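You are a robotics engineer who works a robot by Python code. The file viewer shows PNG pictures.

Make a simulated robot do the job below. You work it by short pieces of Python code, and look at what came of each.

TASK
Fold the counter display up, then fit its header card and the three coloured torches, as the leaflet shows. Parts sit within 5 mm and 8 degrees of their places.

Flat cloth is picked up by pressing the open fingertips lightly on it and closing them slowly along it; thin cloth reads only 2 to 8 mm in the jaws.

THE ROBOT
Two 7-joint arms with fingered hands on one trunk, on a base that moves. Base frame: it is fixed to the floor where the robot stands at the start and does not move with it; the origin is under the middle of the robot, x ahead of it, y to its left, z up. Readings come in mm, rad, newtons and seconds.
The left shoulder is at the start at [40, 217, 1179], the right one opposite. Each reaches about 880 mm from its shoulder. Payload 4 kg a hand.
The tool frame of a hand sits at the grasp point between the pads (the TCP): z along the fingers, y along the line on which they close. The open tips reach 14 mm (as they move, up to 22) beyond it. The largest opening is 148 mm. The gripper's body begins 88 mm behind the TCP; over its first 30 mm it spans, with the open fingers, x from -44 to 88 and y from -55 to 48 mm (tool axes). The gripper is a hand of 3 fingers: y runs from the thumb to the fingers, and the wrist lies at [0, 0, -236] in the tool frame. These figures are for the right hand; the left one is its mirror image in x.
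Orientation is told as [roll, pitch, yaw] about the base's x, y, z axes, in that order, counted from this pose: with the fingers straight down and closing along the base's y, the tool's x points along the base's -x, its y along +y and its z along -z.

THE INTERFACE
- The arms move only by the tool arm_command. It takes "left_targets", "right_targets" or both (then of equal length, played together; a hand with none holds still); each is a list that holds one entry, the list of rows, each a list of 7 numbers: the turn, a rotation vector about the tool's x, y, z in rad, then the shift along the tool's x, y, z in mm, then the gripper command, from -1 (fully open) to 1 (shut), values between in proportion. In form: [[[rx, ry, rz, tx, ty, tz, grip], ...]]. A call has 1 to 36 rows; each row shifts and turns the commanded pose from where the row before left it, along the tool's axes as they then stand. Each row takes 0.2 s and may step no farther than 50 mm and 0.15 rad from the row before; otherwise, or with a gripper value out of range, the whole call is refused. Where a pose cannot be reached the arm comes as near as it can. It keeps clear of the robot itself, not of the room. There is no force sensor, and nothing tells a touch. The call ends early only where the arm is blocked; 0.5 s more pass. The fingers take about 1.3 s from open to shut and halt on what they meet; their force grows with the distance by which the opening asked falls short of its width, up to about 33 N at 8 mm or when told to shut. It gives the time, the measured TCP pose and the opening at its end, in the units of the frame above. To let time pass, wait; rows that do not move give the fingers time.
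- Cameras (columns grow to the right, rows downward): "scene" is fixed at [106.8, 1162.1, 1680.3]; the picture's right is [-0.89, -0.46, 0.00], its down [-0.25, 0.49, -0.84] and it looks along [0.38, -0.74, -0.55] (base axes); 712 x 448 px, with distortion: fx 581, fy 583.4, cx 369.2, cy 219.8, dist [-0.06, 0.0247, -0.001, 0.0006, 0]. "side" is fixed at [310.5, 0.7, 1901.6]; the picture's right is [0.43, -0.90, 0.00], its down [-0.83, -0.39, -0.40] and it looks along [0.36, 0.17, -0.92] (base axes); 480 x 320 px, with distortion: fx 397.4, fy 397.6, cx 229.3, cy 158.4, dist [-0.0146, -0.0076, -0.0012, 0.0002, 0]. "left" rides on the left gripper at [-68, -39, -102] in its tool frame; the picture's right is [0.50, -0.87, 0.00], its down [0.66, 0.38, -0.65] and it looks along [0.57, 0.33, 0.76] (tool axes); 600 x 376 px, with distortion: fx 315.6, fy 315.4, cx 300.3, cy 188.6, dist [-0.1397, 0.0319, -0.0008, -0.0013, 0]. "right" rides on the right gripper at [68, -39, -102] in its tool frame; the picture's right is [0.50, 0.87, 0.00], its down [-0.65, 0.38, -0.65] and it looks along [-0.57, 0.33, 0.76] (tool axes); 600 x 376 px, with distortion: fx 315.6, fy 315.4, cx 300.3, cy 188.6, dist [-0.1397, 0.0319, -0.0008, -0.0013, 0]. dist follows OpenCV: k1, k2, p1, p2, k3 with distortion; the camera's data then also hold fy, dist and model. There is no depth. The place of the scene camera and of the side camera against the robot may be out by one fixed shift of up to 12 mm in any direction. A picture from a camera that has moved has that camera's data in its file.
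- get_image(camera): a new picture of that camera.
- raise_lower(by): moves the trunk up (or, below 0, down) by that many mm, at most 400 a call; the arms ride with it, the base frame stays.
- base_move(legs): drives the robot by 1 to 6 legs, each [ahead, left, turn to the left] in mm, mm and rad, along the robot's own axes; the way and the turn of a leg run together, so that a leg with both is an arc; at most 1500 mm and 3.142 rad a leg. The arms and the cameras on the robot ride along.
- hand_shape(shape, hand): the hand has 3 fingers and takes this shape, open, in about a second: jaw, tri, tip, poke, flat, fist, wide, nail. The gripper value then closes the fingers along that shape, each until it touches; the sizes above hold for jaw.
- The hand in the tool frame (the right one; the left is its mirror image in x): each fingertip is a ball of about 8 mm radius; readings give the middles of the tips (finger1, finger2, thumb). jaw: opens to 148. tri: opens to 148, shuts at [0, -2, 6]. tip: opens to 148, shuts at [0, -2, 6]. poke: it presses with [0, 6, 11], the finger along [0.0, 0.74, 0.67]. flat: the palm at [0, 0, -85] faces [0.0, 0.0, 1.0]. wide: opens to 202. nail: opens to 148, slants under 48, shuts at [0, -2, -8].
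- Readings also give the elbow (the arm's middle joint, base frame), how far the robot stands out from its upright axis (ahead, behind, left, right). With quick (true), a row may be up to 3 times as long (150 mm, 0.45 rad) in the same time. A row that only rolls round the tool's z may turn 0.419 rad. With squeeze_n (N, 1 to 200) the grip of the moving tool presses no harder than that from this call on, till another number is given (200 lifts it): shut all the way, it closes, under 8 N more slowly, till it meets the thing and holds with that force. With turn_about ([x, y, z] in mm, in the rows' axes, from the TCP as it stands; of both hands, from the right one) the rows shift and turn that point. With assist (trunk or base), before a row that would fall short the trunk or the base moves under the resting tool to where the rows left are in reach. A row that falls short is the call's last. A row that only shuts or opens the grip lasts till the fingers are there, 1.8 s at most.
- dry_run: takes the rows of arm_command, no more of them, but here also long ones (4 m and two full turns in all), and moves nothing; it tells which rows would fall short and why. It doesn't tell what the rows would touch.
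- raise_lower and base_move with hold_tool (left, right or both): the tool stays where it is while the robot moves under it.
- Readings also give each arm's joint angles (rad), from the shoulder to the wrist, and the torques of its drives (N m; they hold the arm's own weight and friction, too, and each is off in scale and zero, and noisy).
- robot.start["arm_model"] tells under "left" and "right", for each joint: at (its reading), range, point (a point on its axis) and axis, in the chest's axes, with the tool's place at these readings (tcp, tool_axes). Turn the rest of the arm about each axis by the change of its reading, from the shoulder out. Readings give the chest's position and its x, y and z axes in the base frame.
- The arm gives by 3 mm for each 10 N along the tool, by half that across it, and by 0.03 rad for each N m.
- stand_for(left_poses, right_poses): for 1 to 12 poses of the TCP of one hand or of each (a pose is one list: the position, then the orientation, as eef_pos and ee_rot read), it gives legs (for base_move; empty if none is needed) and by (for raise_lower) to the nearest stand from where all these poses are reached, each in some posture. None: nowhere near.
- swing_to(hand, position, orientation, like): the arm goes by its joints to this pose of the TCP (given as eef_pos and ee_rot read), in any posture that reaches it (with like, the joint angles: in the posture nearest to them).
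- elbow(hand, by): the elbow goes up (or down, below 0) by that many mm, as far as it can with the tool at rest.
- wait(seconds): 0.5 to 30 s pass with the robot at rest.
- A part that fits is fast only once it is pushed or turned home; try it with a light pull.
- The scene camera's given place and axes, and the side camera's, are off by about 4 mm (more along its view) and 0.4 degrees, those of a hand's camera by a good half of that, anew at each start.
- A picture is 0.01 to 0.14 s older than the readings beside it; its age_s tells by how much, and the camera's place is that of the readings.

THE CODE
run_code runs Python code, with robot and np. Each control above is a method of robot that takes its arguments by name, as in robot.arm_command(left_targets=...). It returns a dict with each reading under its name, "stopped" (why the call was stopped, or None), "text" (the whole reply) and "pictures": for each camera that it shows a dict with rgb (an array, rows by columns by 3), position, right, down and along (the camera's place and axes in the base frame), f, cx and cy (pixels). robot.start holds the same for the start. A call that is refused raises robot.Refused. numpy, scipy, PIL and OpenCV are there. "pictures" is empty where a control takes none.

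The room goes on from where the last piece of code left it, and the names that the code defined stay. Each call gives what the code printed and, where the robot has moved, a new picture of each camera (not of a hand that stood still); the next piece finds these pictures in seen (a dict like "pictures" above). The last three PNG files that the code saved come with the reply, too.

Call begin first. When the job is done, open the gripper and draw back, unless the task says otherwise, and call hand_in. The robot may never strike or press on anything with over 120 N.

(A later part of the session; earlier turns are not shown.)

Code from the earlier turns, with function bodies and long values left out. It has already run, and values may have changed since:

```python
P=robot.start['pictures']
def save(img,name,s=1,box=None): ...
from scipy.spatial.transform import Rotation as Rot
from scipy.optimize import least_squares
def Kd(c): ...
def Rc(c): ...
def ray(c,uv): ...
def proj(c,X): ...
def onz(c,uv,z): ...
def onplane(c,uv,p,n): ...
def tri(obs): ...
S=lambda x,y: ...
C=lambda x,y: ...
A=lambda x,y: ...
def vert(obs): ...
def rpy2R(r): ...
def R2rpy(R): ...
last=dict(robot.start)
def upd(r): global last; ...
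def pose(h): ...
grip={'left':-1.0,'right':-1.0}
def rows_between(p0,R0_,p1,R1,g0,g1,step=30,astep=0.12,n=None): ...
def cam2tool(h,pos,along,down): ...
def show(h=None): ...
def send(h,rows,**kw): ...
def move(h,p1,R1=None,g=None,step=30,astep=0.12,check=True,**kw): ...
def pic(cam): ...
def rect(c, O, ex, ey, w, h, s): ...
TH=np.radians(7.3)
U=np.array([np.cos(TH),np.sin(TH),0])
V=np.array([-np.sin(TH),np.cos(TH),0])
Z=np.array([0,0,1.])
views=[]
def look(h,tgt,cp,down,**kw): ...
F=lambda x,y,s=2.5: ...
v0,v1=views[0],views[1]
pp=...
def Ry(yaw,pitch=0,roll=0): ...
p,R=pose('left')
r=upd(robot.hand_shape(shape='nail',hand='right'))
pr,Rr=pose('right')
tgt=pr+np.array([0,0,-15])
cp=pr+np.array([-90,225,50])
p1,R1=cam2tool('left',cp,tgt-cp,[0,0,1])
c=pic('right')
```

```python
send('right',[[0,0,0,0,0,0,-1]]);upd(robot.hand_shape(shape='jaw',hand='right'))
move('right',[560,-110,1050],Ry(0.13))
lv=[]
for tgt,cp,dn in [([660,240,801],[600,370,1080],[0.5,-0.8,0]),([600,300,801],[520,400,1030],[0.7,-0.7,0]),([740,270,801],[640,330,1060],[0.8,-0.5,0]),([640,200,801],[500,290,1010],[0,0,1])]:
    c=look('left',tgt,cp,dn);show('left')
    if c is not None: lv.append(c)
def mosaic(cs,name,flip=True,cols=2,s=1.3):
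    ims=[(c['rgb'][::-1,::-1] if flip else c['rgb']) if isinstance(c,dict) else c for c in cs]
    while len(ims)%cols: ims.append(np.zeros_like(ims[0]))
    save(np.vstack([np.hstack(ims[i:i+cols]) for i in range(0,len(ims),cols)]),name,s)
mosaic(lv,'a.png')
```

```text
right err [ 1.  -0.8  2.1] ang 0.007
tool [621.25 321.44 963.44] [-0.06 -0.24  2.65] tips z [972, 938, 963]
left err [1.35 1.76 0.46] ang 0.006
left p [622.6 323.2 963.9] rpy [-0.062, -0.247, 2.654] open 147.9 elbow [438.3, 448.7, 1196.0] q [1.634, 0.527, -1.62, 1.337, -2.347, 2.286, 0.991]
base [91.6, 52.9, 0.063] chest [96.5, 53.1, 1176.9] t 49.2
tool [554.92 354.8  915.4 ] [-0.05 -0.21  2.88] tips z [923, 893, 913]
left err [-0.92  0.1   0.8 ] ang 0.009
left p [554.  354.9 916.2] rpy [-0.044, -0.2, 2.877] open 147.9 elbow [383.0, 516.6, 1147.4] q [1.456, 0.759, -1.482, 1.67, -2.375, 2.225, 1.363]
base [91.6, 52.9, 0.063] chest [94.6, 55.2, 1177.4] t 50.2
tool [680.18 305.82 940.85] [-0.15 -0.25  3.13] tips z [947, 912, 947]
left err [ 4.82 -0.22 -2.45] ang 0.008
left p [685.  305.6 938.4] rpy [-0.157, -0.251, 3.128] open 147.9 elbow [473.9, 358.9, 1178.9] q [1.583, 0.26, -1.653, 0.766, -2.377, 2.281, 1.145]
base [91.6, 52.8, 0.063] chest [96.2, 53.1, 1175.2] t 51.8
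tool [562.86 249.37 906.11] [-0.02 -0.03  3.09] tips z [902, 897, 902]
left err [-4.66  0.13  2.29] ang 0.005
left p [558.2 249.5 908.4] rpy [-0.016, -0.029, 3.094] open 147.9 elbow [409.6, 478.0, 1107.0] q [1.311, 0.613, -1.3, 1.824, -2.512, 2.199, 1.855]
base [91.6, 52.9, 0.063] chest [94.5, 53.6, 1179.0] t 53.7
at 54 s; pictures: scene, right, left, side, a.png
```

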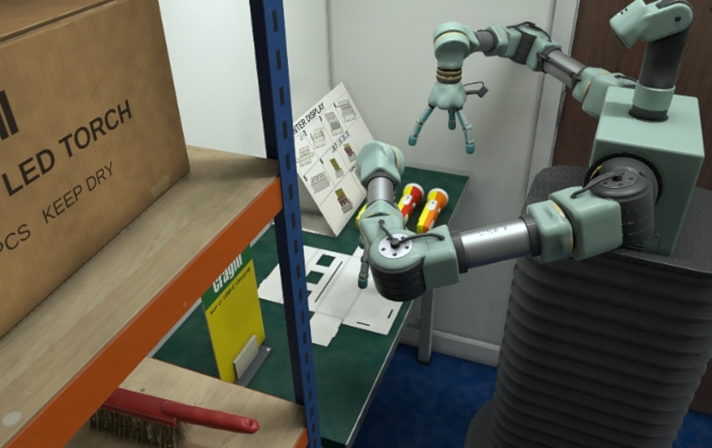

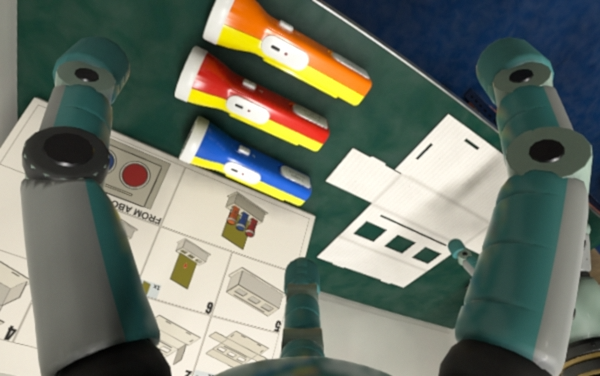

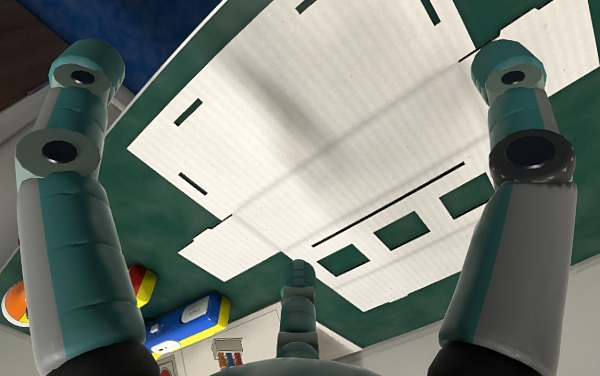

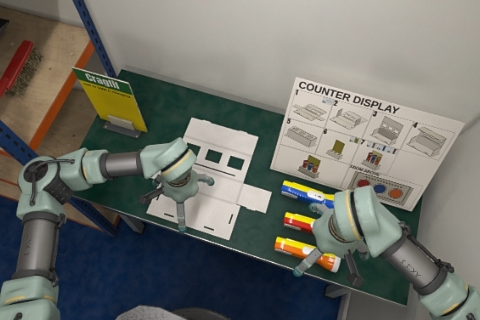

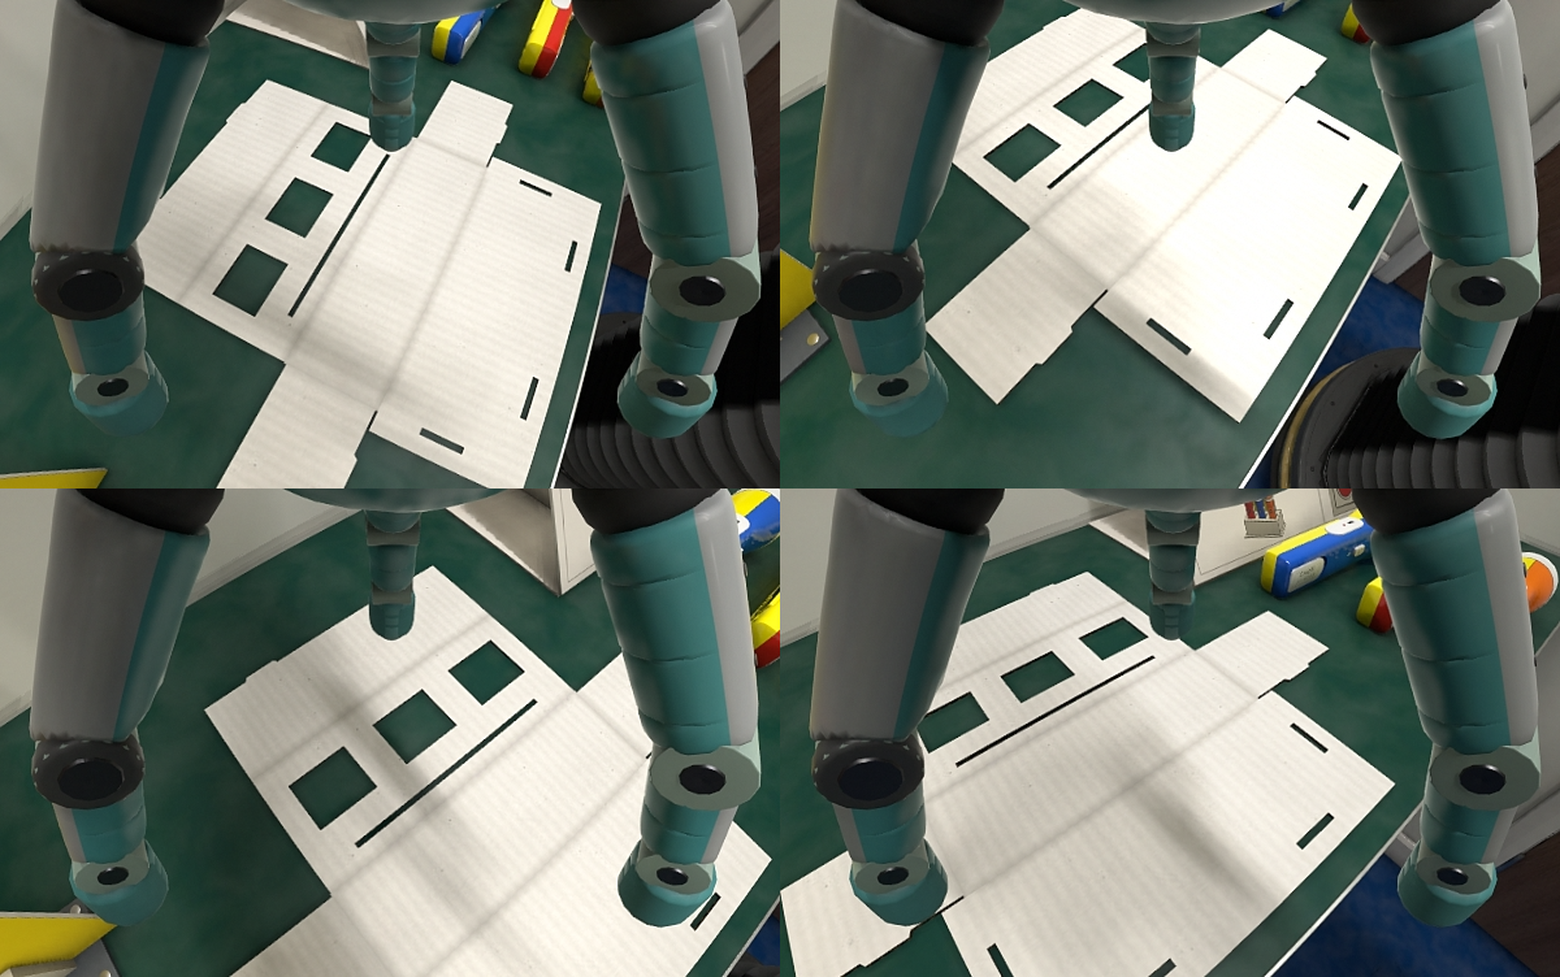

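```python
move('left',[500,370,1050],Ry(np.pi+0.1))
rv=[v0,v1,pic('right')]
for tgt,cp,dn in [([660,220,801],[620,90,1080],[0.5,0.8,0]),([740,240,801],[640,150,1060],[0.8,0.5,0]),([600,200,801],[500,120,1030],[0,0,1])]:
    c=look('right',tgt,cp,dn);show('right')
    if c is not None: rv.append(c)
O=np.array([614.5,237,801.])
def topview(c,O=None,s=3,u0=250,u1=-130,v0=230,v1=-230,z=None):
    O_=np.array(O if O is not None else globals()['O'],float)
    if z is not None: O_[2]=z
    return rect(c,O_+U*u0+V*v0,-V,-U,v0-v1,u0-u1,s)
save(topview(lv[0]),'a.png');save(topview(rv[3]),'b.png')
```

```text
left err [ 2.1  2.9 -1.3] ang 0.005
tool [632.96 139.83 960.83] [-0.03  0.3   0.5 ] tips z [976, 933, 958]
right err [ 0.94  2.87 -2.33] ang 0.003
right p [633.9 142.7 958.5] rpy [-0.027, 0.303, 0.504] open 147.2 elbow [472.4, -3.2, 1196.0] q [1.648, -0.305, -1.843, 0.459, -2.023, 2.258, 1.063]
base [91.6, 52.9, 0.063] chest [93.9, 55.3, 1176.8] t 58.6
tool [679.22 187.59 942.09] [-0.04  0.26  0.04] tips z [954, 916, 940]
NOT MOVED right hand would fall short: row 1, 2, 3, 4 (row 1: joint 2 at its end (1 is at the shoulder); short by 10.0 mm and 0.07 rad; no clear posture reaches the last pose from here; it does with the base 71.0 mm ahead and 71.0 to the left; it does with the tool turned by [0.384, -0.349, -0.07] rad about the base axes; with assist the robot looks for a place from which the rows are in reach)
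right fingertips at the last pose, as now bent (base frame): [[606.0, 222.0, 954.0], [743.0, 227.0, 918.0], [680.0, 102.0, 941.0]]
right p [633.9 142.7 958.5] rpy [-0.027, 0.303, 0.504] open 147.2 elbow [472.4, -3.2, 1196.0] q [1.648, -0.305, -1.843, 0.459, -2.023, 2.258, 1.063]
base [91.6, 52.9, 0.063] chest [93.9, 55.3, 1176.8] t 58.6
tool [544.77 156.42 913.72] [-0.1   0.18  0.14] tips z [917, 891, 916]
right err [-2.57 -4.12  1.18] ang 0.003
right p [542.2 152.3 914.9] rpy [-0.103, 0.174, 0.144] open 147.2 elbow [502.9, -90.4, 1155.6] q [1.511, -0.047, -1.574, 1.309, -2.217, 2.103, 2.124]
base [91.6, 52.9, 0.063] chest [93.7, 55.4, 1176.8] t 60.8
at 61 s; pictures: scene, right, left, side, a.png, b.png
```

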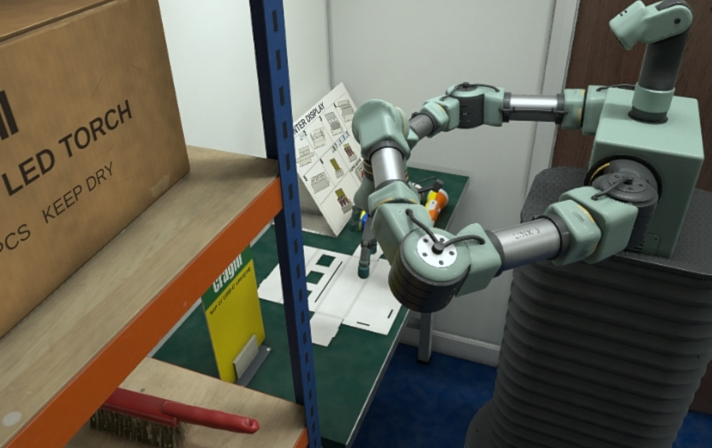

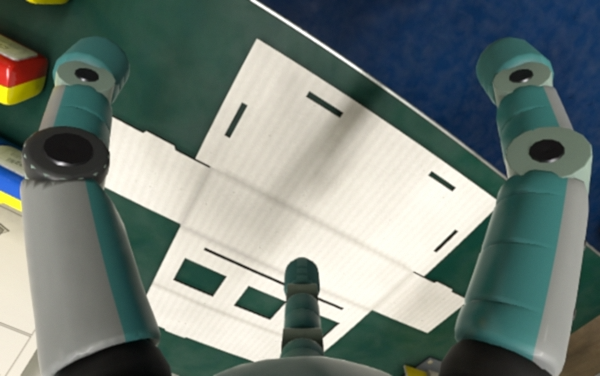

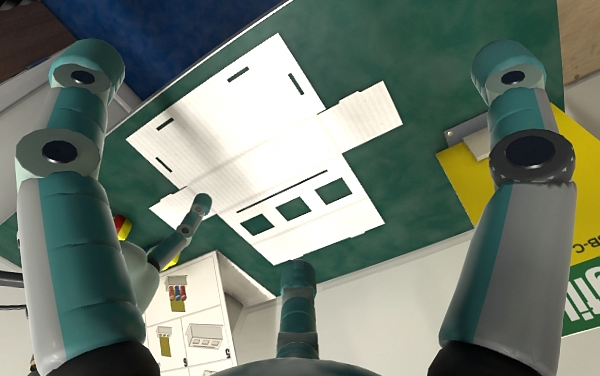

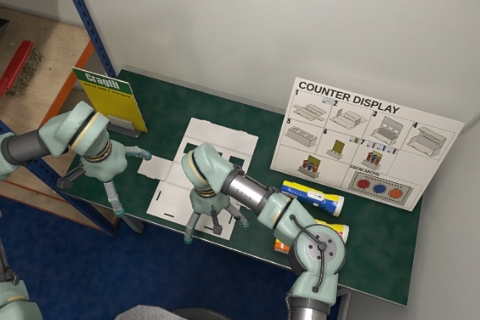

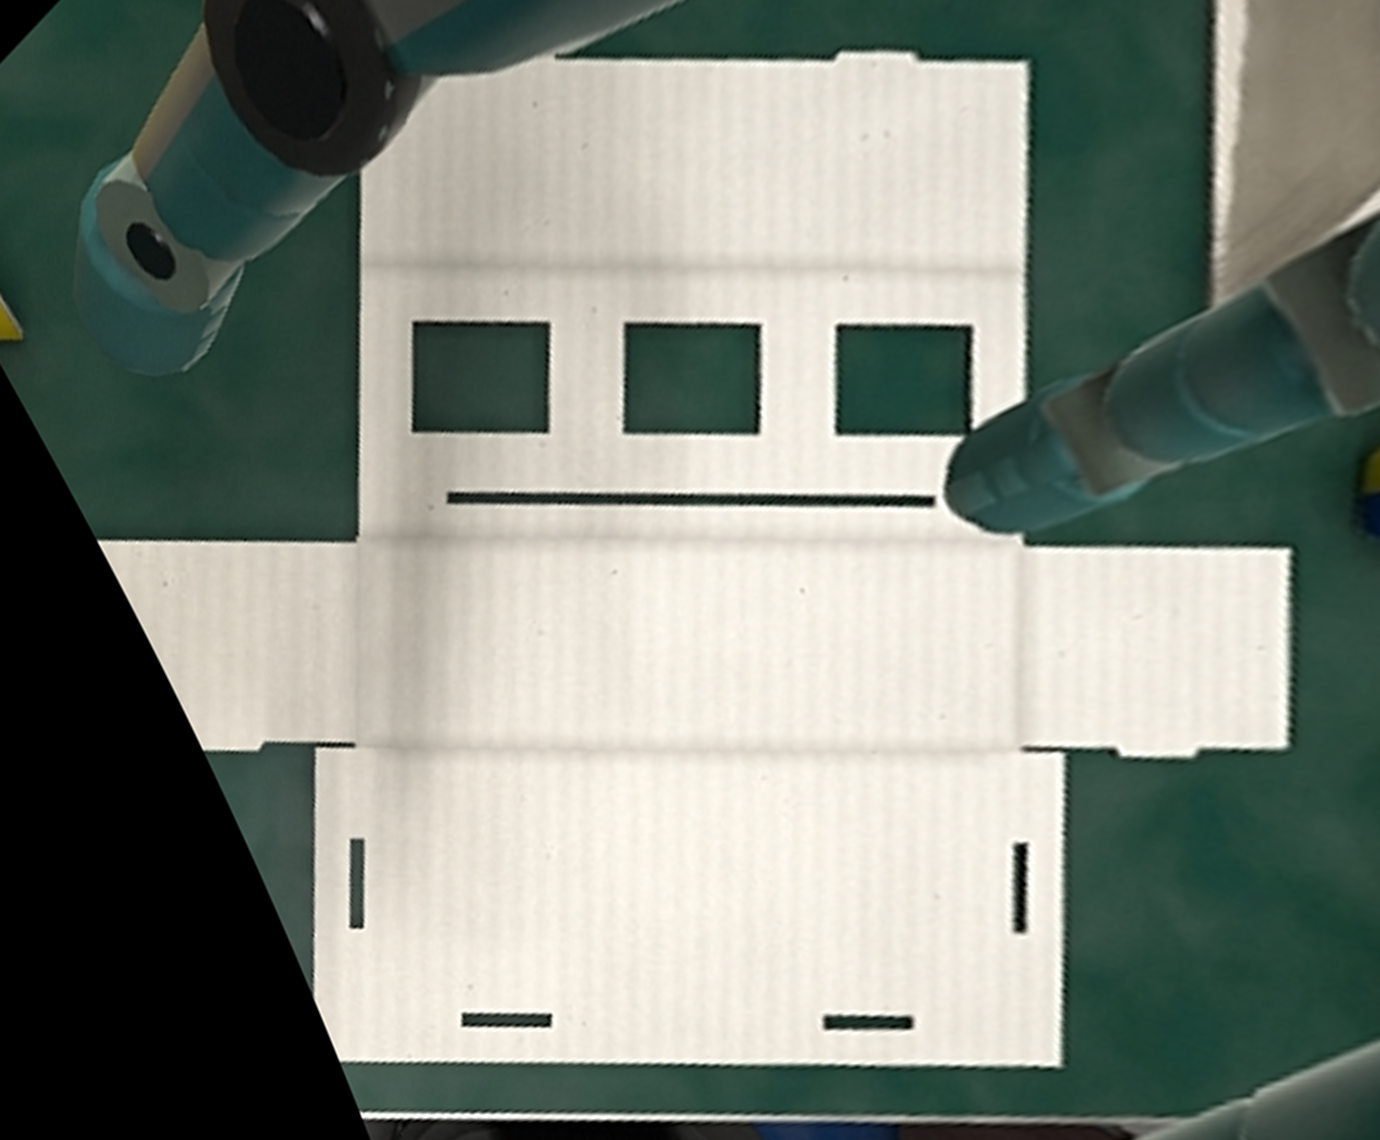

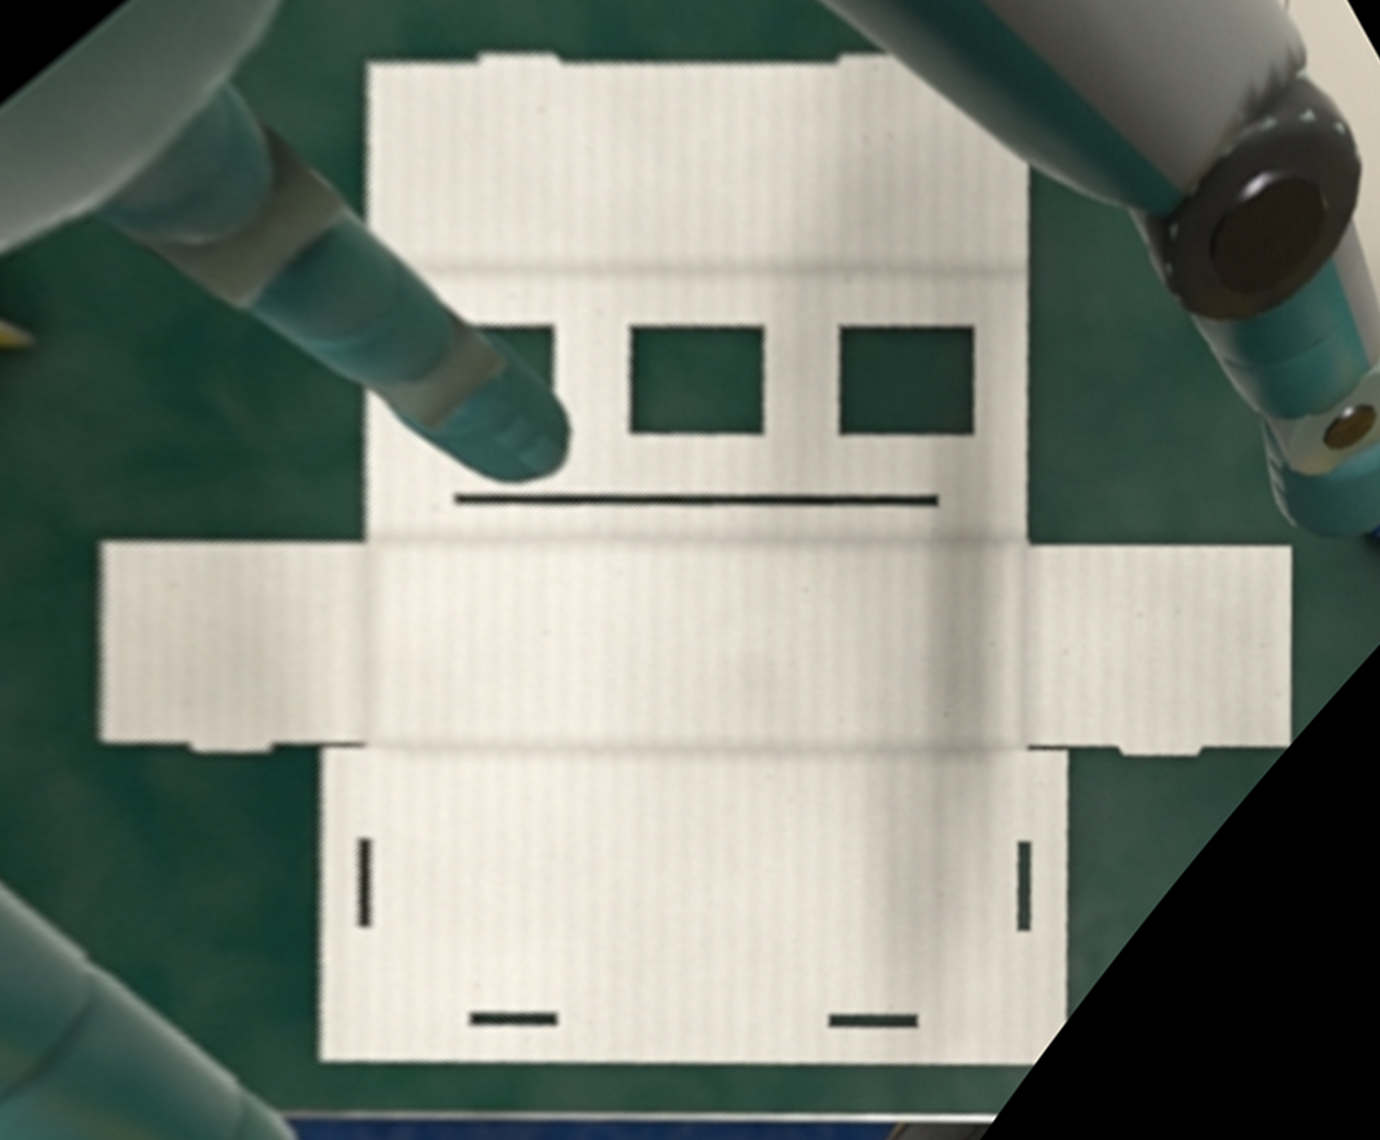

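```python
from scipy.ndimage import map_coordinates,gaussian_filter
W2=110.7;BW=124.5;BD=105;HB=69.3;DT=90.7;HF=69.3;FL=88.5
def rectpoly(u0,u1,v0,v1): return [(u0,v0),(u1,v0),(u1,v1),(u0,v1)]
def edges_flat():
    E=[] # (p0,p1,outward normal)
    uT=HB+DT+HF
    for s in (1,-1):
        E+=[((-BD,s*BW),(0,s*BW),(0,s)),((1.2,s*(W2+FL)),(HB-1.2,s*(W2+FL)),(0,s)),((HB-1.2,s*W2),(HB-1.2,s*(W2+FL)),(1,0)),((HB,s*W2),(uT,s*W2),(0,s)),
            ((uT,s*76),(uT,s*W2),(1,0)),((1.2,s*(W2+60)),(1.2,s*(W2+FL)),(-1,0))]
    E+=[((-BD,-BW),(-BD,BW),(-1,0)),((uT,-44),(uT,44),(1,0))]
    for vc in (-70.5,0,70.5):
        a,b=104.7,141.3;h=22.65
        E+=[((a,vc-h),(a,vc+h),(1,0)),((b,vc-h),(b,vc+h),(-1,0)),((a,vc-h),(b,vc-h),(0,1)),((a,vc+h),(b,vc+h),(0,-1))]
    return E
def samples(E,ds=6,m=4):
    pts=[];nr=[]
    for a,b,n in E:
        a=np.array(a,float);b=np.array(b,float);Ln=np.linalg.norm(b-a)
        for t in np.linspace(m,Ln-m,max(2,int(Ln/ds))): pts.append(a+(b-a)*t/Ln);nr.append(n)
    return np.array(pts),np.array(nr,float)
def fproj(c,X):
    Yc=(np.atleast_2d(X)-c['position'])@Rc(c).T;K,d=Kd(c)
    x=Yc[:,0]/Yc[:,2];y=Yc[:,1]/Yc[:,2];r2=x*x+y*y;k=1+d[0]*r2+d[1]*r2*r2
    xd=x*k+2*d[2]*x*y+d[3]*(r2+2*x*x);yd=y*k+d[2]*(r2+2*y*y)+2*d[3]*x*y
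    out=np.stack([K[0,0]*xd+K[0,2],K[1,1]*yd+K[1,2]],1);out[(Yc[:,2]<1)|(r2>3)]=-1e3
    return out
def corr(c,x):
    c=dict(c);R=Rc(c).T
    R=Rot.from_matrix(R).as_matrix()
    c['position']=np.array(c['position'])+R@x[:3];R=R@Rot.from_rotvec(x[3:6]).as_matrix()
    c['right'],c['down'],c['along']=R.T;return c
def find_edges(c,X,N,T,rng=5):
    g=c['rgb'][...,0].astype(float)
    a=fproj(c,X);t=fproj(c,X+T)-a;t/=np.linalg.norm(t,axis=1,keepdims=True)+1e-9
    n=np.stack([-t[:,1],t[:,0]],1);sg=np.sign(((fproj(c,X+N)-a)*n).sum(1));n*=sg[:,None]
    s=np.arange(-rng-2,rng+2.01,0.25);out=[]
    H,Wd=g.shape
    for i in range(len(X)):
        if not(8<a[i,0]<Wd-8 and 8<a[i,1]<H-8): continue
        pr=np.mean([map_coordinates(g,[a[i,1]+s*n[i,1]+k*t[i,1],a[i,0]+s*n[i,0]+k*t[i,0]],order=1) for k in(-1,0,1)],0)
        d=pr[:-4]-pr[4:];j=np.argmax(d[6:-6])+6;j2=j+2
        hi=pr[max(j2-10,0)];lo=pr[min(j2+10,len(s)-1)]
        if hi<140 or lo>95 or d[j]<25: continue
        w=np.clip(d[j-5:j+6]-0.4*d[j],0,None);off=(w*s[j2-5:j2+6]).sum()/w.sum()
        out.append((i,a[i]+off*n[i],n[i]))
    return out
SP,SN=samples(edges_flat())
def blankX(b,P2):
    c_,s_=np.cos(b[2]),np.sin(b[2]);P2=P2*(1+b[4])
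    return np.stack([b[0]+c_*P2[:,0]-s_*P2[:,1],b[1]+s_*P2[:,0]+c_*P2[:,1],np.full(len(P2),b[3])],1)
allv=[(c,'right') for c in rv+[P['right']]]+[(c,'left') for c in lv+[pic('left')]]+[(P['side'],'side'),(P['scene'],'scene')]
names=['right','left','side','scene']
x=np.zeros(5+24+6*len(allv));x[:4]=[615,236,TH-0.003,801]
def camof(x,i):
    c,nm=allv[i];k=names.index(nm);return corr(c,x[5+6*k:11+6*k]+x[29+6*i:35+6*i])
for it,rng in enumerate([6,3,2]):
    X=blankX(x,SP);N=blankX(x,SP+SN)-X;T=np.cross(N,Z);ms=[]
    for i in range(len(allv)):
        e=find_edges(camof(x,i),X,N,T,rng);ms.append((np.array([k[0] for k in e]),np.array([k[1] for k in e]),np.array([k[2] for k in e])))
    def res(x):
        X=blankX(x,SP);r=[]
        for i,(idx,q,n) in enumerate(ms):
            e=((fproj(camof(x,i),X[idx])-q)*n).sum(1)/0.7
            r.append(np.sign(e)*np.sqrt(np.log1p(e*e)))
        r.append(x[5:17]/np.tile([1.5,1.5,1.5,.003,.003,.003],2));r.append(x[17:29]/np.tile([8,8,8,.006,.006,.006],2))
        r.append(x[29:]/np.tile([.6,.6,.6,.003,.003,.003],len(allv)))
        return np.concatenate(r)
    so=least_squares(res,x,x_scale='jac');x=so.x
print(np.round(x[:5],4).tolist(),np.degrees(x[2]))
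for k,nm in enumerate(names): print(nm,np.round(x[5+6*k:11+6*k],4).tolist())
for i,(idx,q,n) in enumerate(ms):
    e=((fproj(camof(x,i),blankX(x,SP)[idx])-q)*n).sum(1);print(allv[i][1],len(idx),round(np.median(abs(e)),2),round(np.median(e),2),np.round(x[29+6*i:35+6*i],3).tolist())
cov=np.linalg.inv(so.jac.T@so.jac);print(np.sqrt(np.diag(cov))[:5])
```

```text
[616.4617, 238.6028, 0.1224, 802.0014, -0.0002] 7.013499055021416
right [0.9683, 0.9966, -0.1963, -0.0047, -0.0012, -0.001]
left [0.8356, -0.3384, -0.945, 0.0003, -0.0003, -0.0021]
side [1.4341, -1.5974, 1.6097, 0.0008, 0.0014, 0.0005]
scene [-4.7845, -1.5224, 7.353, -0.0009, -0.0021, 0.0069]
right 214 0.12 -0.11 [-0.095, 0.219, -0.266, -0.002, -0.001, -0.0]
right 262 0.16 -0.14 [-0.14, 0.061, 0.116, -0.0, 0.001, -0.001]
right 219 0.12 -0.1 [-0.253, -0.103, -0.395, -0.001, -0.0, 0.0]
right 244 0.09 -0.06 [0.213, 0.317, 0.17, -0.001, -0.0, 0.001]
right 225 0.1 -0.07 [0.171, -0.625, -0.361, -0.001, 0.0, -0.0]
right 266 0.16 -0.16 [0.259, 0.291, 0.705, 0.0, -0.0, 0.0]
left 244 0.09 0.05 [0.624, 0.445, 0.249, -0.0, 0.001, 0.0]
left 230 0.07 0.02 [-0.061, -0.35, 0.509, 0.0, -0.001, -0.001]
left 192 0.14 0.12 [0.239, 0.626, -0.035, 0.001, -0.001, -0.001]
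left 194 0.08 0.04 [-0.553, -0.591, -0.522, -0.0, 0.0, 0.0]
left 277 0.07 -0.01 [-0.116, -0.183, -0.352, -0.0, 0.0, -0.001]
side 275 0.06 -0.04 [0.008, -0.009, 0.009, 0.0, 0.0, 0.0]
scene 209 0.09 -0.07 [-0.027, -0.009, 0.041, -0.0, -0.001, 0.002]
[0.71 0.73 0.   0.81 0.  ]
at 61 s; pictures: none, as the robot has not moved
```

```python
CX={nm:x[5+6*k:11+6*k].copy() for k,nm in enumerate(names)}
B0=x[:5].copy()
TH=B0[2];U=np.array([np.cos(TH),np.sin(TH),0]);V=np.array([-np.sin(TH),np.cos(TH),0]);O=np.array([B0[0],B0[1],802.])
def pic(cam):
    c=corr(robot.get_image(camera=cam)['pictures'][cam],CX[cam]);c['name']=cam;return c
def Wp(u,v,z=0): return O+U*u+V*v+Z*z
def Bp(p): return (np.array(p,float)-O)@np.array([U,V,Z]).T
def Wd(u,v,z): return U*u+V*v+Z*z
AM=robot.start['arm_model']
def fk(h,q,chest=None):
    m=AM[h];R=np.eye(3);t=np.zeros(3);pts=[];axs=[]
    for i in range(7):
        a=np.array(m['axis'][i]);a/=np.linalg.norm(a);p=np.array(m['point'][i])
        pts.append(R@p+t);axs.append(R@a)
        Ri=Rot.from_rotvec(a*(q[i]-m['at'][i])).as_matrix()
        t=t+R@(p-Ri@p);R=R@Ri
    tcp=R@np.array(m['tcp'])+t;Rt=R@np.array(m['tool_axes']).T
    if chest is None: chest=(np.array(last['chest position']),np.array(last['chest axes']).T)
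    cp,cR=chest
    return cp+cR@tcp,cR@Rt,np.array(pts)@cR.T+cp,np.array(axs)@cR.T
def ik(h,p,R,q0,chest=None,it=60):
    q=np.array(q0,float);rg=np.array(AM[h]['range'])
    for k in range(it):
        t,Rt,pts,axs=fk(h,q,chest)
        e=np.r_[(p-t)/300,Rot.from_matrix(R@Rt.T).as_rotvec()]
        if np.linalg.norm(e)<1e-3: break
        J=np.vstack([np.cross(axs,t-pts).T/300,axs.T])
        if np.linalg.norm(e)>0.25: e*=0.25/np.linalg.norm(e)
        q=np.clip(q+J.T@np.linalg.solve(J@J.T+1e-3*np.eye(6),e),rg[:,0]+0.03,rg[:,1]-0.03)
    t,Rt,pts,axs=fk(h,q,chest)
    return q,np.linalg.norm(p-t),pts
for h in ['left','right']:
    t,Rt,pts,_=fk(h,last[h+'_joint angles']);print(h,t-pose(h)[0],Rot.from_matrix(Rt.T@pose(h)[1]).as_rotvec(),pts[3],last[h+'_elbow'])
def chest_at(x,y,hd,z=1178): return np.array([x+4*np.cos(hd),y+4*np.sin(hd),z]),Rot.from_euler('z',hd).as_matrix()
def Rt(zdir,ydir):
    # tool frame from z and y directions given in blank frame
    z=Wd(*zdir);z/=np.linalg.norm(z);y=Wd(*ydir);y=y-z*(z@y);y/=np.linalg.norm(y);return np.array([np.cross(y,z),y,z]).T
tests=[('right',Wp(35,-170,0),Rt((0,0.2,-1),(0,1,0))),('right',Wp(35,-70,80),Rt((0,0.5,-1),(0,1,0))),('right',Wp(20,-20,0),Rt((0.2,0.3,-1),(0,1,0))),
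('left',Wp(35,170,0),Rt((0,-0.2,-1),(0,-1,0))),('left',Wp(35,70,80),Rt((0,-0.5,-1),(0,-1,0))),('left',Wp(20,20,0),Rt((0.2,-0.3,-1),(0,-1,0)))]
for b in [(91.6,52.9,0.063),(130,70,0.3),(170,90,0.3),(200,90,0.35),(200,130,0.2)]:
    print(b,Bp([b[0],b[1],0])[:2])
    for h,p,R in tests:
        q,e,pts=ik(h,p,R,last[h+'_joint angles'],chest_at(*b));print('  ',h,round(e),q,'elbow',Bp(pts[3]).round())
print('post',Bp([475,669,802]))
```

```text
left [-5.78 -1.3   4.23] [ 0. -0. -0.] [ 325.98  571.88 1193.8 ] [327.7, 570.9, 1195.1]
right [-4.68 -1.56  3.34] [-0.    0.01  0.  ] [ 501.36  -89.57 1155.87] [502.9, -90.4, 1155.6]
(91.6, 52.9, 0.063) [-543.61 -120.23]
   right 0 [ 1.23  0.19 -1.41  1.08 -2.25  1.62  1.89] elbow [-175. -398.  261.]
   right 0 [ 1.24  0.09 -1.22  1.09 -2.17  1.6   1.93] elbow [-168. -367.  271.]
   right 0 [ 1.16 -0.03 -1.39  1.14 -2.47  1.45  2.21] elbow [-180. -318.  236.]
   left 0 [ 1.06  0.77 -1.11  1.24 -2.3   1.74  1.47] elbow [-227.  312.  252.]
   left 0 [ 1.07  0.71 -0.95  1.36 -2.17  1.81  1.58] elbow [-214.  297.  253.]
   left 0 [ 0.91  0.65 -1.01  1.61 -2.52  1.62  1.9 ] elbow [-228.  277.  202.]
(130, 70, 0.3) [-503.41 -107.94]
   right 0 [ 1.14  0.63 -1.36  1.61 -2.31  1.62  2.2 ] elbow [-111. -454.  252.]
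   right 0 [ 1.13  0.52 -1.16  1.62 -2.23  1.59  2.26] elbow [ -99. -417.  248.]
   right 0 [ 1.11  0.36 -1.39  1.63 -2.6   1.54  2.52] elbow [ -96. -357.  225.]
   left 0 [ 1.12  0.49 -1.18  1.2  -2.37  1.79  1.45] elbow [-227.  312.  243.]
   left 0 [ 1.13  0.43 -1.03  1.31 -2.24  1.85  1.56] elbow [-214.  295.  247.]
   left 0 [ 0.97  0.38 -1.12  1.56 -2.58  1.67  1.86] elbow [-231.  272.  192.]
(170, 90, 0.3) [-461.27  -92.98]
   right 0 [ 1.1   0.72 -1.36  1.8  -2.35  1.62  2.31] elbow [ -85. -468.  249.]
   right 0 [ 1.09  0.6  -1.15  1.83 -2.27  1.6   2.38] elbow [ -70. -430.  241.]
   right 0 [ 1.09  0.42 -1.43  1.82 -2.67  1.58  2.63] elbow [ -59. -364.  221.]
   left 0 [ 1.06  0.58 -1.18  1.45 -2.4   1.81  1.6 ] elbow [-210.  350.  232.]
   left 0 [ 1.06  0.49 -1.01  1.55 -2.27  1.86  1.71] elbow [-192.  327.  230.]
   left 0 [ 0.93  0.42 -1.15  1.74 -2.64  1.71  1.98] elbow [-203.  298.  182.]
(200, 90, 0.35) [-431.49  -96.64]
   right 0 [ 1.06  0.8  -1.36  1.96 -2.4   1.62  2.43] elbow [ -53. -481.  248.]
   right 0 [ 1.05  0.67 -1.14  1.98 -2.32  1.61  2.5 ] elbow [ -36. -440.  237.]
   right 0 [ 1.07  0.47 -1.46  1.96 -2.73  1.63  2.75] elbow [ -21. -366.  218.]
   left 0 [ 1.05  0.58 -1.19  1.54 -2.42  1.83  1.63] elbow [-205.  359.  228.]
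   left 0 [ 1.05  0.49 -1.02  1.64 -2.28  1.87  1.75] elbow [-185.  334.  225.]
   left 0 [ 0.92  0.41 -1.18  1.82 -2.67  1.73  2.01] elbow [-194.  304.  178.]
(200, 130, 0.2) [-426.61  -56.94]
   right 0 [ 1.1   0.71 -1.39  1.88 -2.36  1.63  2.29] elbow [ -89. -466.  248.]
   right 0 [ 1.08  0.59 -1.17  1.91 -2.27  1.62  2.37] elbow [ -71. -428.  238.]
   right 0 [ 1.08  0.41 -1.47  1.93 -2.69  1.61  2.64] elbow [ -55. -364.  217.]
   left 0 [ 0.96  0.72 -1.13  1.74 -2.44  1.82  1.82] elbow [-175.  400.  222.]
   left 0 [ 0.96  0.6  -0.95  1.82 -2.31  1.85  1.93] elbow [-151.  369.  213.]
   left 0 [ 0.87  0.49 -1.16  1.95 -2.74  1.76  2.17] elbow [-152.  330.  173.]
post [-87.85 444.45   0.  ]
at 61 s; pictures: none, as the robot has not moved
```

```python
cl=P['left']
for k,uv in {'ladderfoot1':(222,283),'ladderfoot2':(125,212),'crate':(290,245),'crate2':(255,200)}.items(): print(k,onz(cl,uv,0))
move('right',[560,-40,1020],Ry(0.0))
move('left',[480,260,1040],Ry(np.pi-0.1))
show()
def goto_base(x,y,hd,**kw):
    x0,y0,h0=last['robot x, y, heading'];dh=hd-h0
    d=np.array([x-x0,y-y0]);a=h0+dh/2
    k=1 if abs(dh)<1e-3 else (dh/2)/np.sin(dh/2)
    leg=[k*(np.cos(a)*d[0]+np.sin(a)*d[1]),k*(-np.sin(a)*d[0]+np.cos(a)*d[1]),dh]
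    r=upd(robot.base_move(legs=[[float(t) for t in leg]],**kw));print('base',last['robot x, y, heading']);return r
goto_base(150,75,0.3);show()
```

```text
ladderfoot1 [-977.1  1658.79    0.  ]
ladderfoot2 [-120.43 1692.42    0.  ]
crate [-846.48 1003.22    0.  ]
crate2 [-423.76  969.47    0.  ]
right err [ 1.   0.  -0.3] ang 0.004
left err [ 0.2 -3.1  1.6] ang 0.002
left p [ 480.2  256.9 1041.6] rpy [0.001, 0.001, 3.041] open 147.9 elbow [397.9, 510.2, 1192.2] q [1.58, 0.716, -1.216, 2.124, -2.276, 2.386, 1.948]
right p [ 560.6  -40.1 1019.5] rpy [0.0, -0.001, -0.003] open 147.2 elbow [479.1, -307.9, 1212.5] q [1.669, 0.553, -1.443, 1.868, -2.171, 2.122, 2.238]
base [91.6, 52.9, 0.063] chest [95.7, 54.3, 1176.9] t 64.4
base [146.7, 76.3, 0.304]
left p [ 479.7  366.5 1041.6] rpy [0.0, 0.001, -3.002] open 147.9 elbow [336.6, 590.8, 1190.8] q [1.58, 0.716, -1.215, 2.124, -2.276, 2.388, 1.946]
right p [ 627.9   97.  1020.2] rpy [-0.001, -0.001, 0.236] open 147.2 elbow [611.6, -181.0, 1211.9] q [1.67, 0.55, -1.445, 1.864, -2.173, 2.124, 2.236]
base [146.7, 76.3, 0.304] chest [152.7, 77.4, 1177.1] t 66.5
at 66 s; pictures: scene, right, left, side
```

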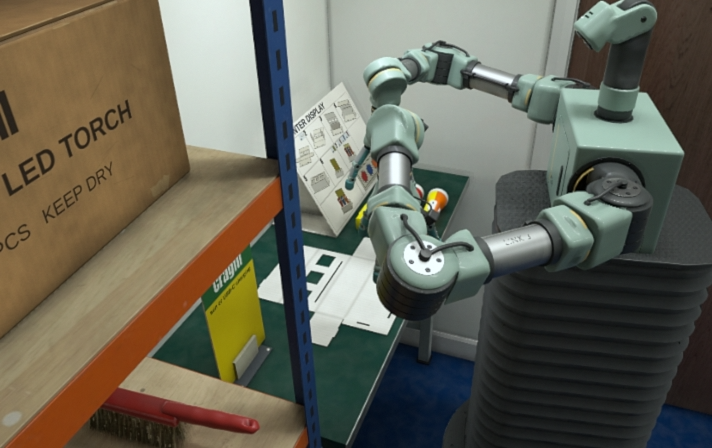

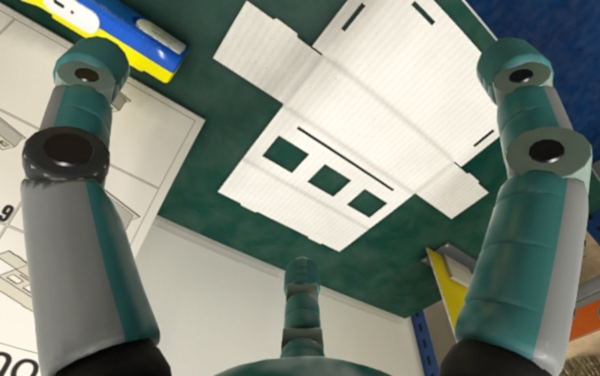

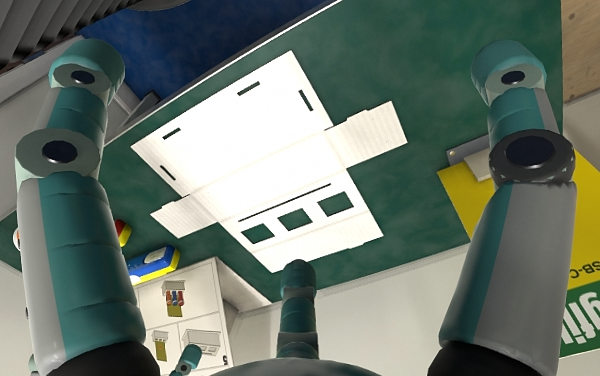

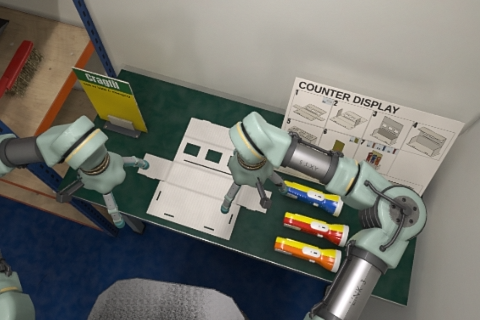

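```python
def fit_blank(cams,b=None,E=None,rngs=(6,3,2),freez=False):
    b=np.array([O[0],O[1],TH,802,0.]) if b is None else np.array(b,float)
    sp,sn=(SP,SN) if E is None else samples(E)
    for rng in rngs:
        X=blankX(b,sp);N=blankX(b,sp+sn)-X;T=np.cross(N,Z);ms=[]
        for c in cams:
            e=find_edges(c,X,N,T,rng)
            if len(e)>3: ms.append((c,np.array([k[0] for k in e]),np.array([k[1] for k in e]),np.array([k[2] for k in e])))
        def res(y):
            bb=b.copy();bb[:len(y)]=y;X=blankX(bb,sp)
            return np.concatenate([((fproj(c,X[idx])-q)*n).sum(1) for c,idx,q,n in ms])
        so=least_squares(res,b[:4 if freez else 3],loss='cauchy',f_scale=0.5,x_scale='jac');b[:len(so.x)]=so.x
    print('blank',b[:2],round(np.degrees(b[2]),2),round(b[3],1),'n',len(so.fun),'med',round(np.median(abs(so.fun)),2));return b
for k in ['left','right','side','scene']: fit_blank([pic(k)],freez=k in('left','right'))
ims=[]
for sh in ['jaw','tip','tri','poke','flat','fist','nail']:
    upd(robot.hand_shape(shape=sh,hand='right'));print(sh,last['right_opening'],last['right_fingertips'])
    if sh in('poke','flat'): ims.append(pic('right'))
    send('right',[[0,0,0,0,0,0,1]]);print('  shut',last['right_opening'],last['right_fingertips'])
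    if sh not in('nail',): ims.append(pic('right'))
    send('right',[[0,0,0,0,0,0,-1]])
mosaic(ims,'a.png',flip=False,cols=3,s=0.85)
```

```text
blank [616.12 238.91] 6.92 800.8 n 287 med 0.06
blank [615.22 239.25] 6.9 800.9 n 238 med 0.13
blank [615.94 238.85] 6.98 802.0 n 213 med 0.06
blank [615.79 237.95] 7.09 802.0 n 151 med 0.11
jaw 147.2 [[71.4, 41.1, 4.7], [-71.3, 40.8, 6.1], [0.1, -82.0, 5.7]]
  shut 0.1 [[5.3, 2.5, 5.9], [-4.6, 3.6, 6.3], [0.0, -5.9, 4.9]]
tip 147.3 [[70.4, 40.9, 6.4], [-70.6, 41.7, 6.1], [0.0, -82.3, 5.1]]
  shut 0.1 [[7.3, 3.3, 6.9], [-7.3, 4.8, 6.3], [1.5, -8.0, 6.5]]
tri 146.8 [[70.4, 40.8, 6.2], [-70.8, 41.1, 6.1], [0.7, -82.0, 5.9]]
  shut 0.2 [[4.2, 3.5, 6.0], [-5.1, 2.8, 4.9], [-0.4, -5.1, 5.0]]
poke 0.2 [[13.6, 8.2, -31.2], [-16.4, 9.2, -31.0], [-0.1, 5.2, 5.2]]
  shut 0.2 [[17.2, 9.8, -32.5], [-16.0, 10.4, -32.5], [-0.1, -0.9, 6.2]]
flat 142.3 [[13.3, 13.1, 13.0], [-16.2, 8.2, 13.8], [-0.4, 31.6, -8.5]]
  shut 142.3 [[12.2, 13.6, 13.6], [-14.8, 7.8, 14.1], [-0.6, 33.4, -11.2]]
fist 0.0 [[-16.5, -11.1, -19.5], [15.5, -19.6, -41.0], [-0.3, 36.9, -39.8]]
  shut 0.0 [[-16.5, -11.1, -19.5], [15.4, -19.4, -41.8], [0.0, 37.4, -41.1]]
nail 145.7 [[55.7, 31.1, 11.3], [-58.0, 30.2, 10.8], [0.0, -72.2, 9.4]]
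  shut 0.2 [[6.0, 3.3, -6.9], [-6.9, 4.6, -5.7], [0.4, -9.0, -6.8]]
at 120 s; pictures: scene, side, a.png
```

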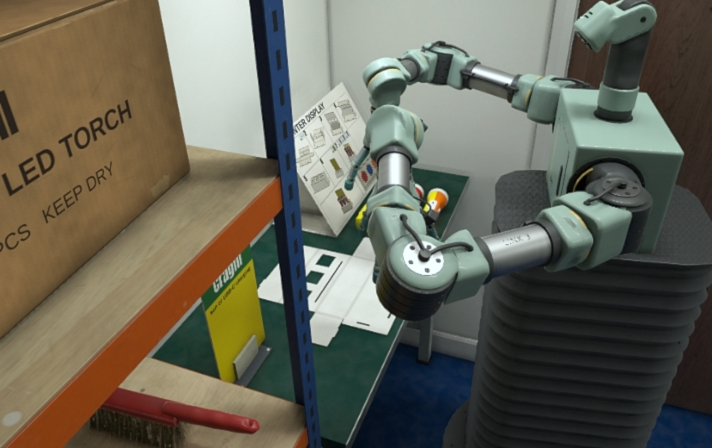

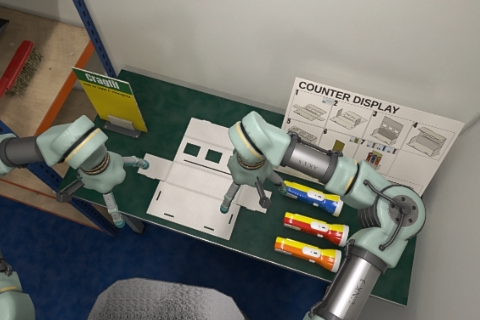

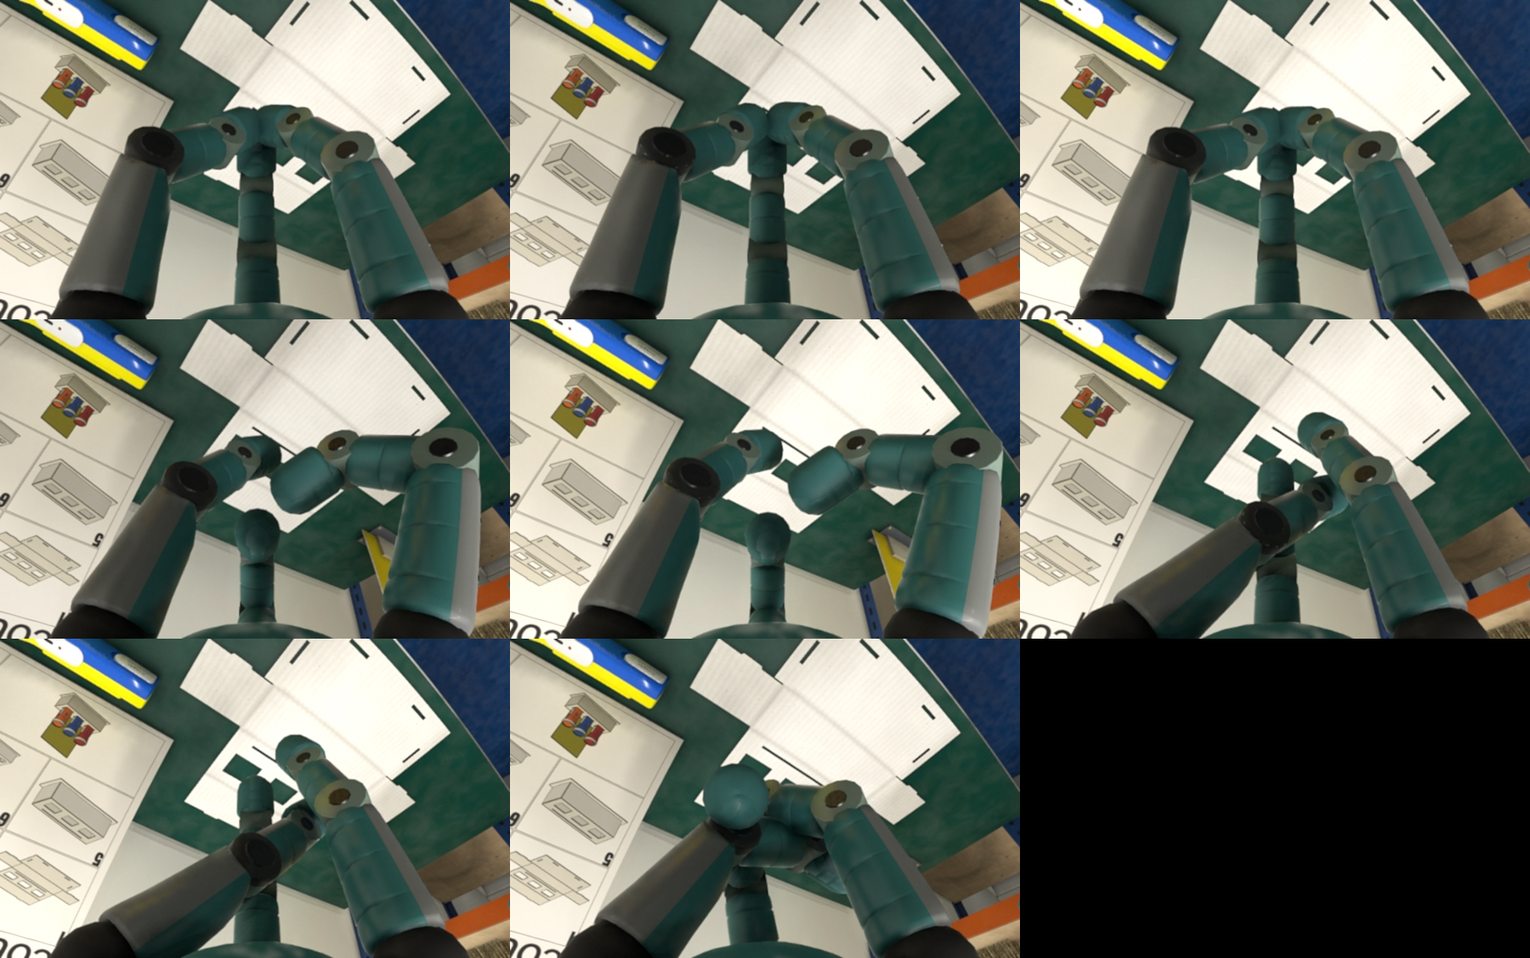

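```python
def tips(h):
    p,R=pose(h);return np.array([Bp(p+R@np.array(t)) for t in last[h+'_fingertips']])
def go(h,p1,R1=None,g=None,fine=True,**kw):
    import io,contextlib
    if R1 is None: R1=pose(h)[1]
    buf=io.StringIO()
    with contextlib.redirect_stdout(buf):
        r=move(h,p1,R1,g,**kw)
    if r is None or r.get('stopped'):
        print(buf.getvalue()); 
        if r is None: raise RuntimeError('not reachable')
        print(r['text'][:600]);raise RuntimeError('stopped')
    p,R=pose(h)
    if fine and (np.linalg.norm(p-p1)>1.2):
        send(h,rows_between(p,R,np.array(p1,float),R1,grip[h],grip[h],n=1+int(np.linalg.norm(p-p1)//20)))
    p,R=pose(h)
    print(h,'at',Bp(p).round(1),'err',Bp(p-p1+O).round(1),'ang',round(float(np.linalg.norm(Rot.from_matrix(R.T@R1).as_rotvec())),3),'elbow',Bp(last[h+'_elbow']).round(),'q',np.round(last[h+'_joint angles'],1).tolist())
    return r
def rel(h,d,n=1,g=None,**kw):
    # shift d in blank frame, in n rows
    R=pose(h)[1];t=R.T@Wd(*d)/n;g=grip[h] if g is None else g
    return send(h,[[0,0,0,*map(float,t),g]]*n,**kw)
def setg(h,g,**kw): return send(h,[[0,0,0,0,0,0,g]],**kw)
upd(robot.hand_shape(shape='nail',hand='right'));setg('right',0.5);setg('right',0.5)
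print(last['right_fingertips'])
Rdown=Rt((0,0,-1),(0,1,0))
go('right',Wp(-50,-175,80),Rdown)
go('right',Wp(-50,-175,8),Rdown,step=15)
for i in range(14):
    rel('right',(0,0,-1));print(i+1,Bp(pose('right')[0]).round(1),tips('right')[:,2].round(1),np.array(last['right_fingertips'])[:,2],last['right_joint torques'][:4])
    if Bp(pose('right')[0])[2]>8-(i+1)+2: break
```

```text
[[22.6, 12.8, -8.5], [-23.0, 13.1, -7.8], [0.0, -27.4, -7.9]]
right at [ -50.3 -175.7   76.8] err [-0.3 -0.7 -3.2] ang 0.007 elbow [ -76. -455.  314.] q [1.3, 0.7, -1.5, 2.1, -2.4, 2.0, 2.5]
right at [ -51.  -173.7   10.1] err [-1.   1.3  2.1] ang 0.008 elbow [ -86. -450.  270.] q [1.2, 0.6, -1.5, 2.0, -2.5, 1.9, 2.5]
1 [ -50.2 -174.7    8.8] [17.3 16.5 16.8] [-8.5 -7.8 -7.9] [15.01, 1.3, 5.31, 0.91]
2 [ -50.2 -174.5    8.8] [17.3 16.5 16.8] [-8.5 -7.8 -7.9] [15.09, 1.02, 5.17, 1.08]
at 129 s; pictures: scene, right, side
```

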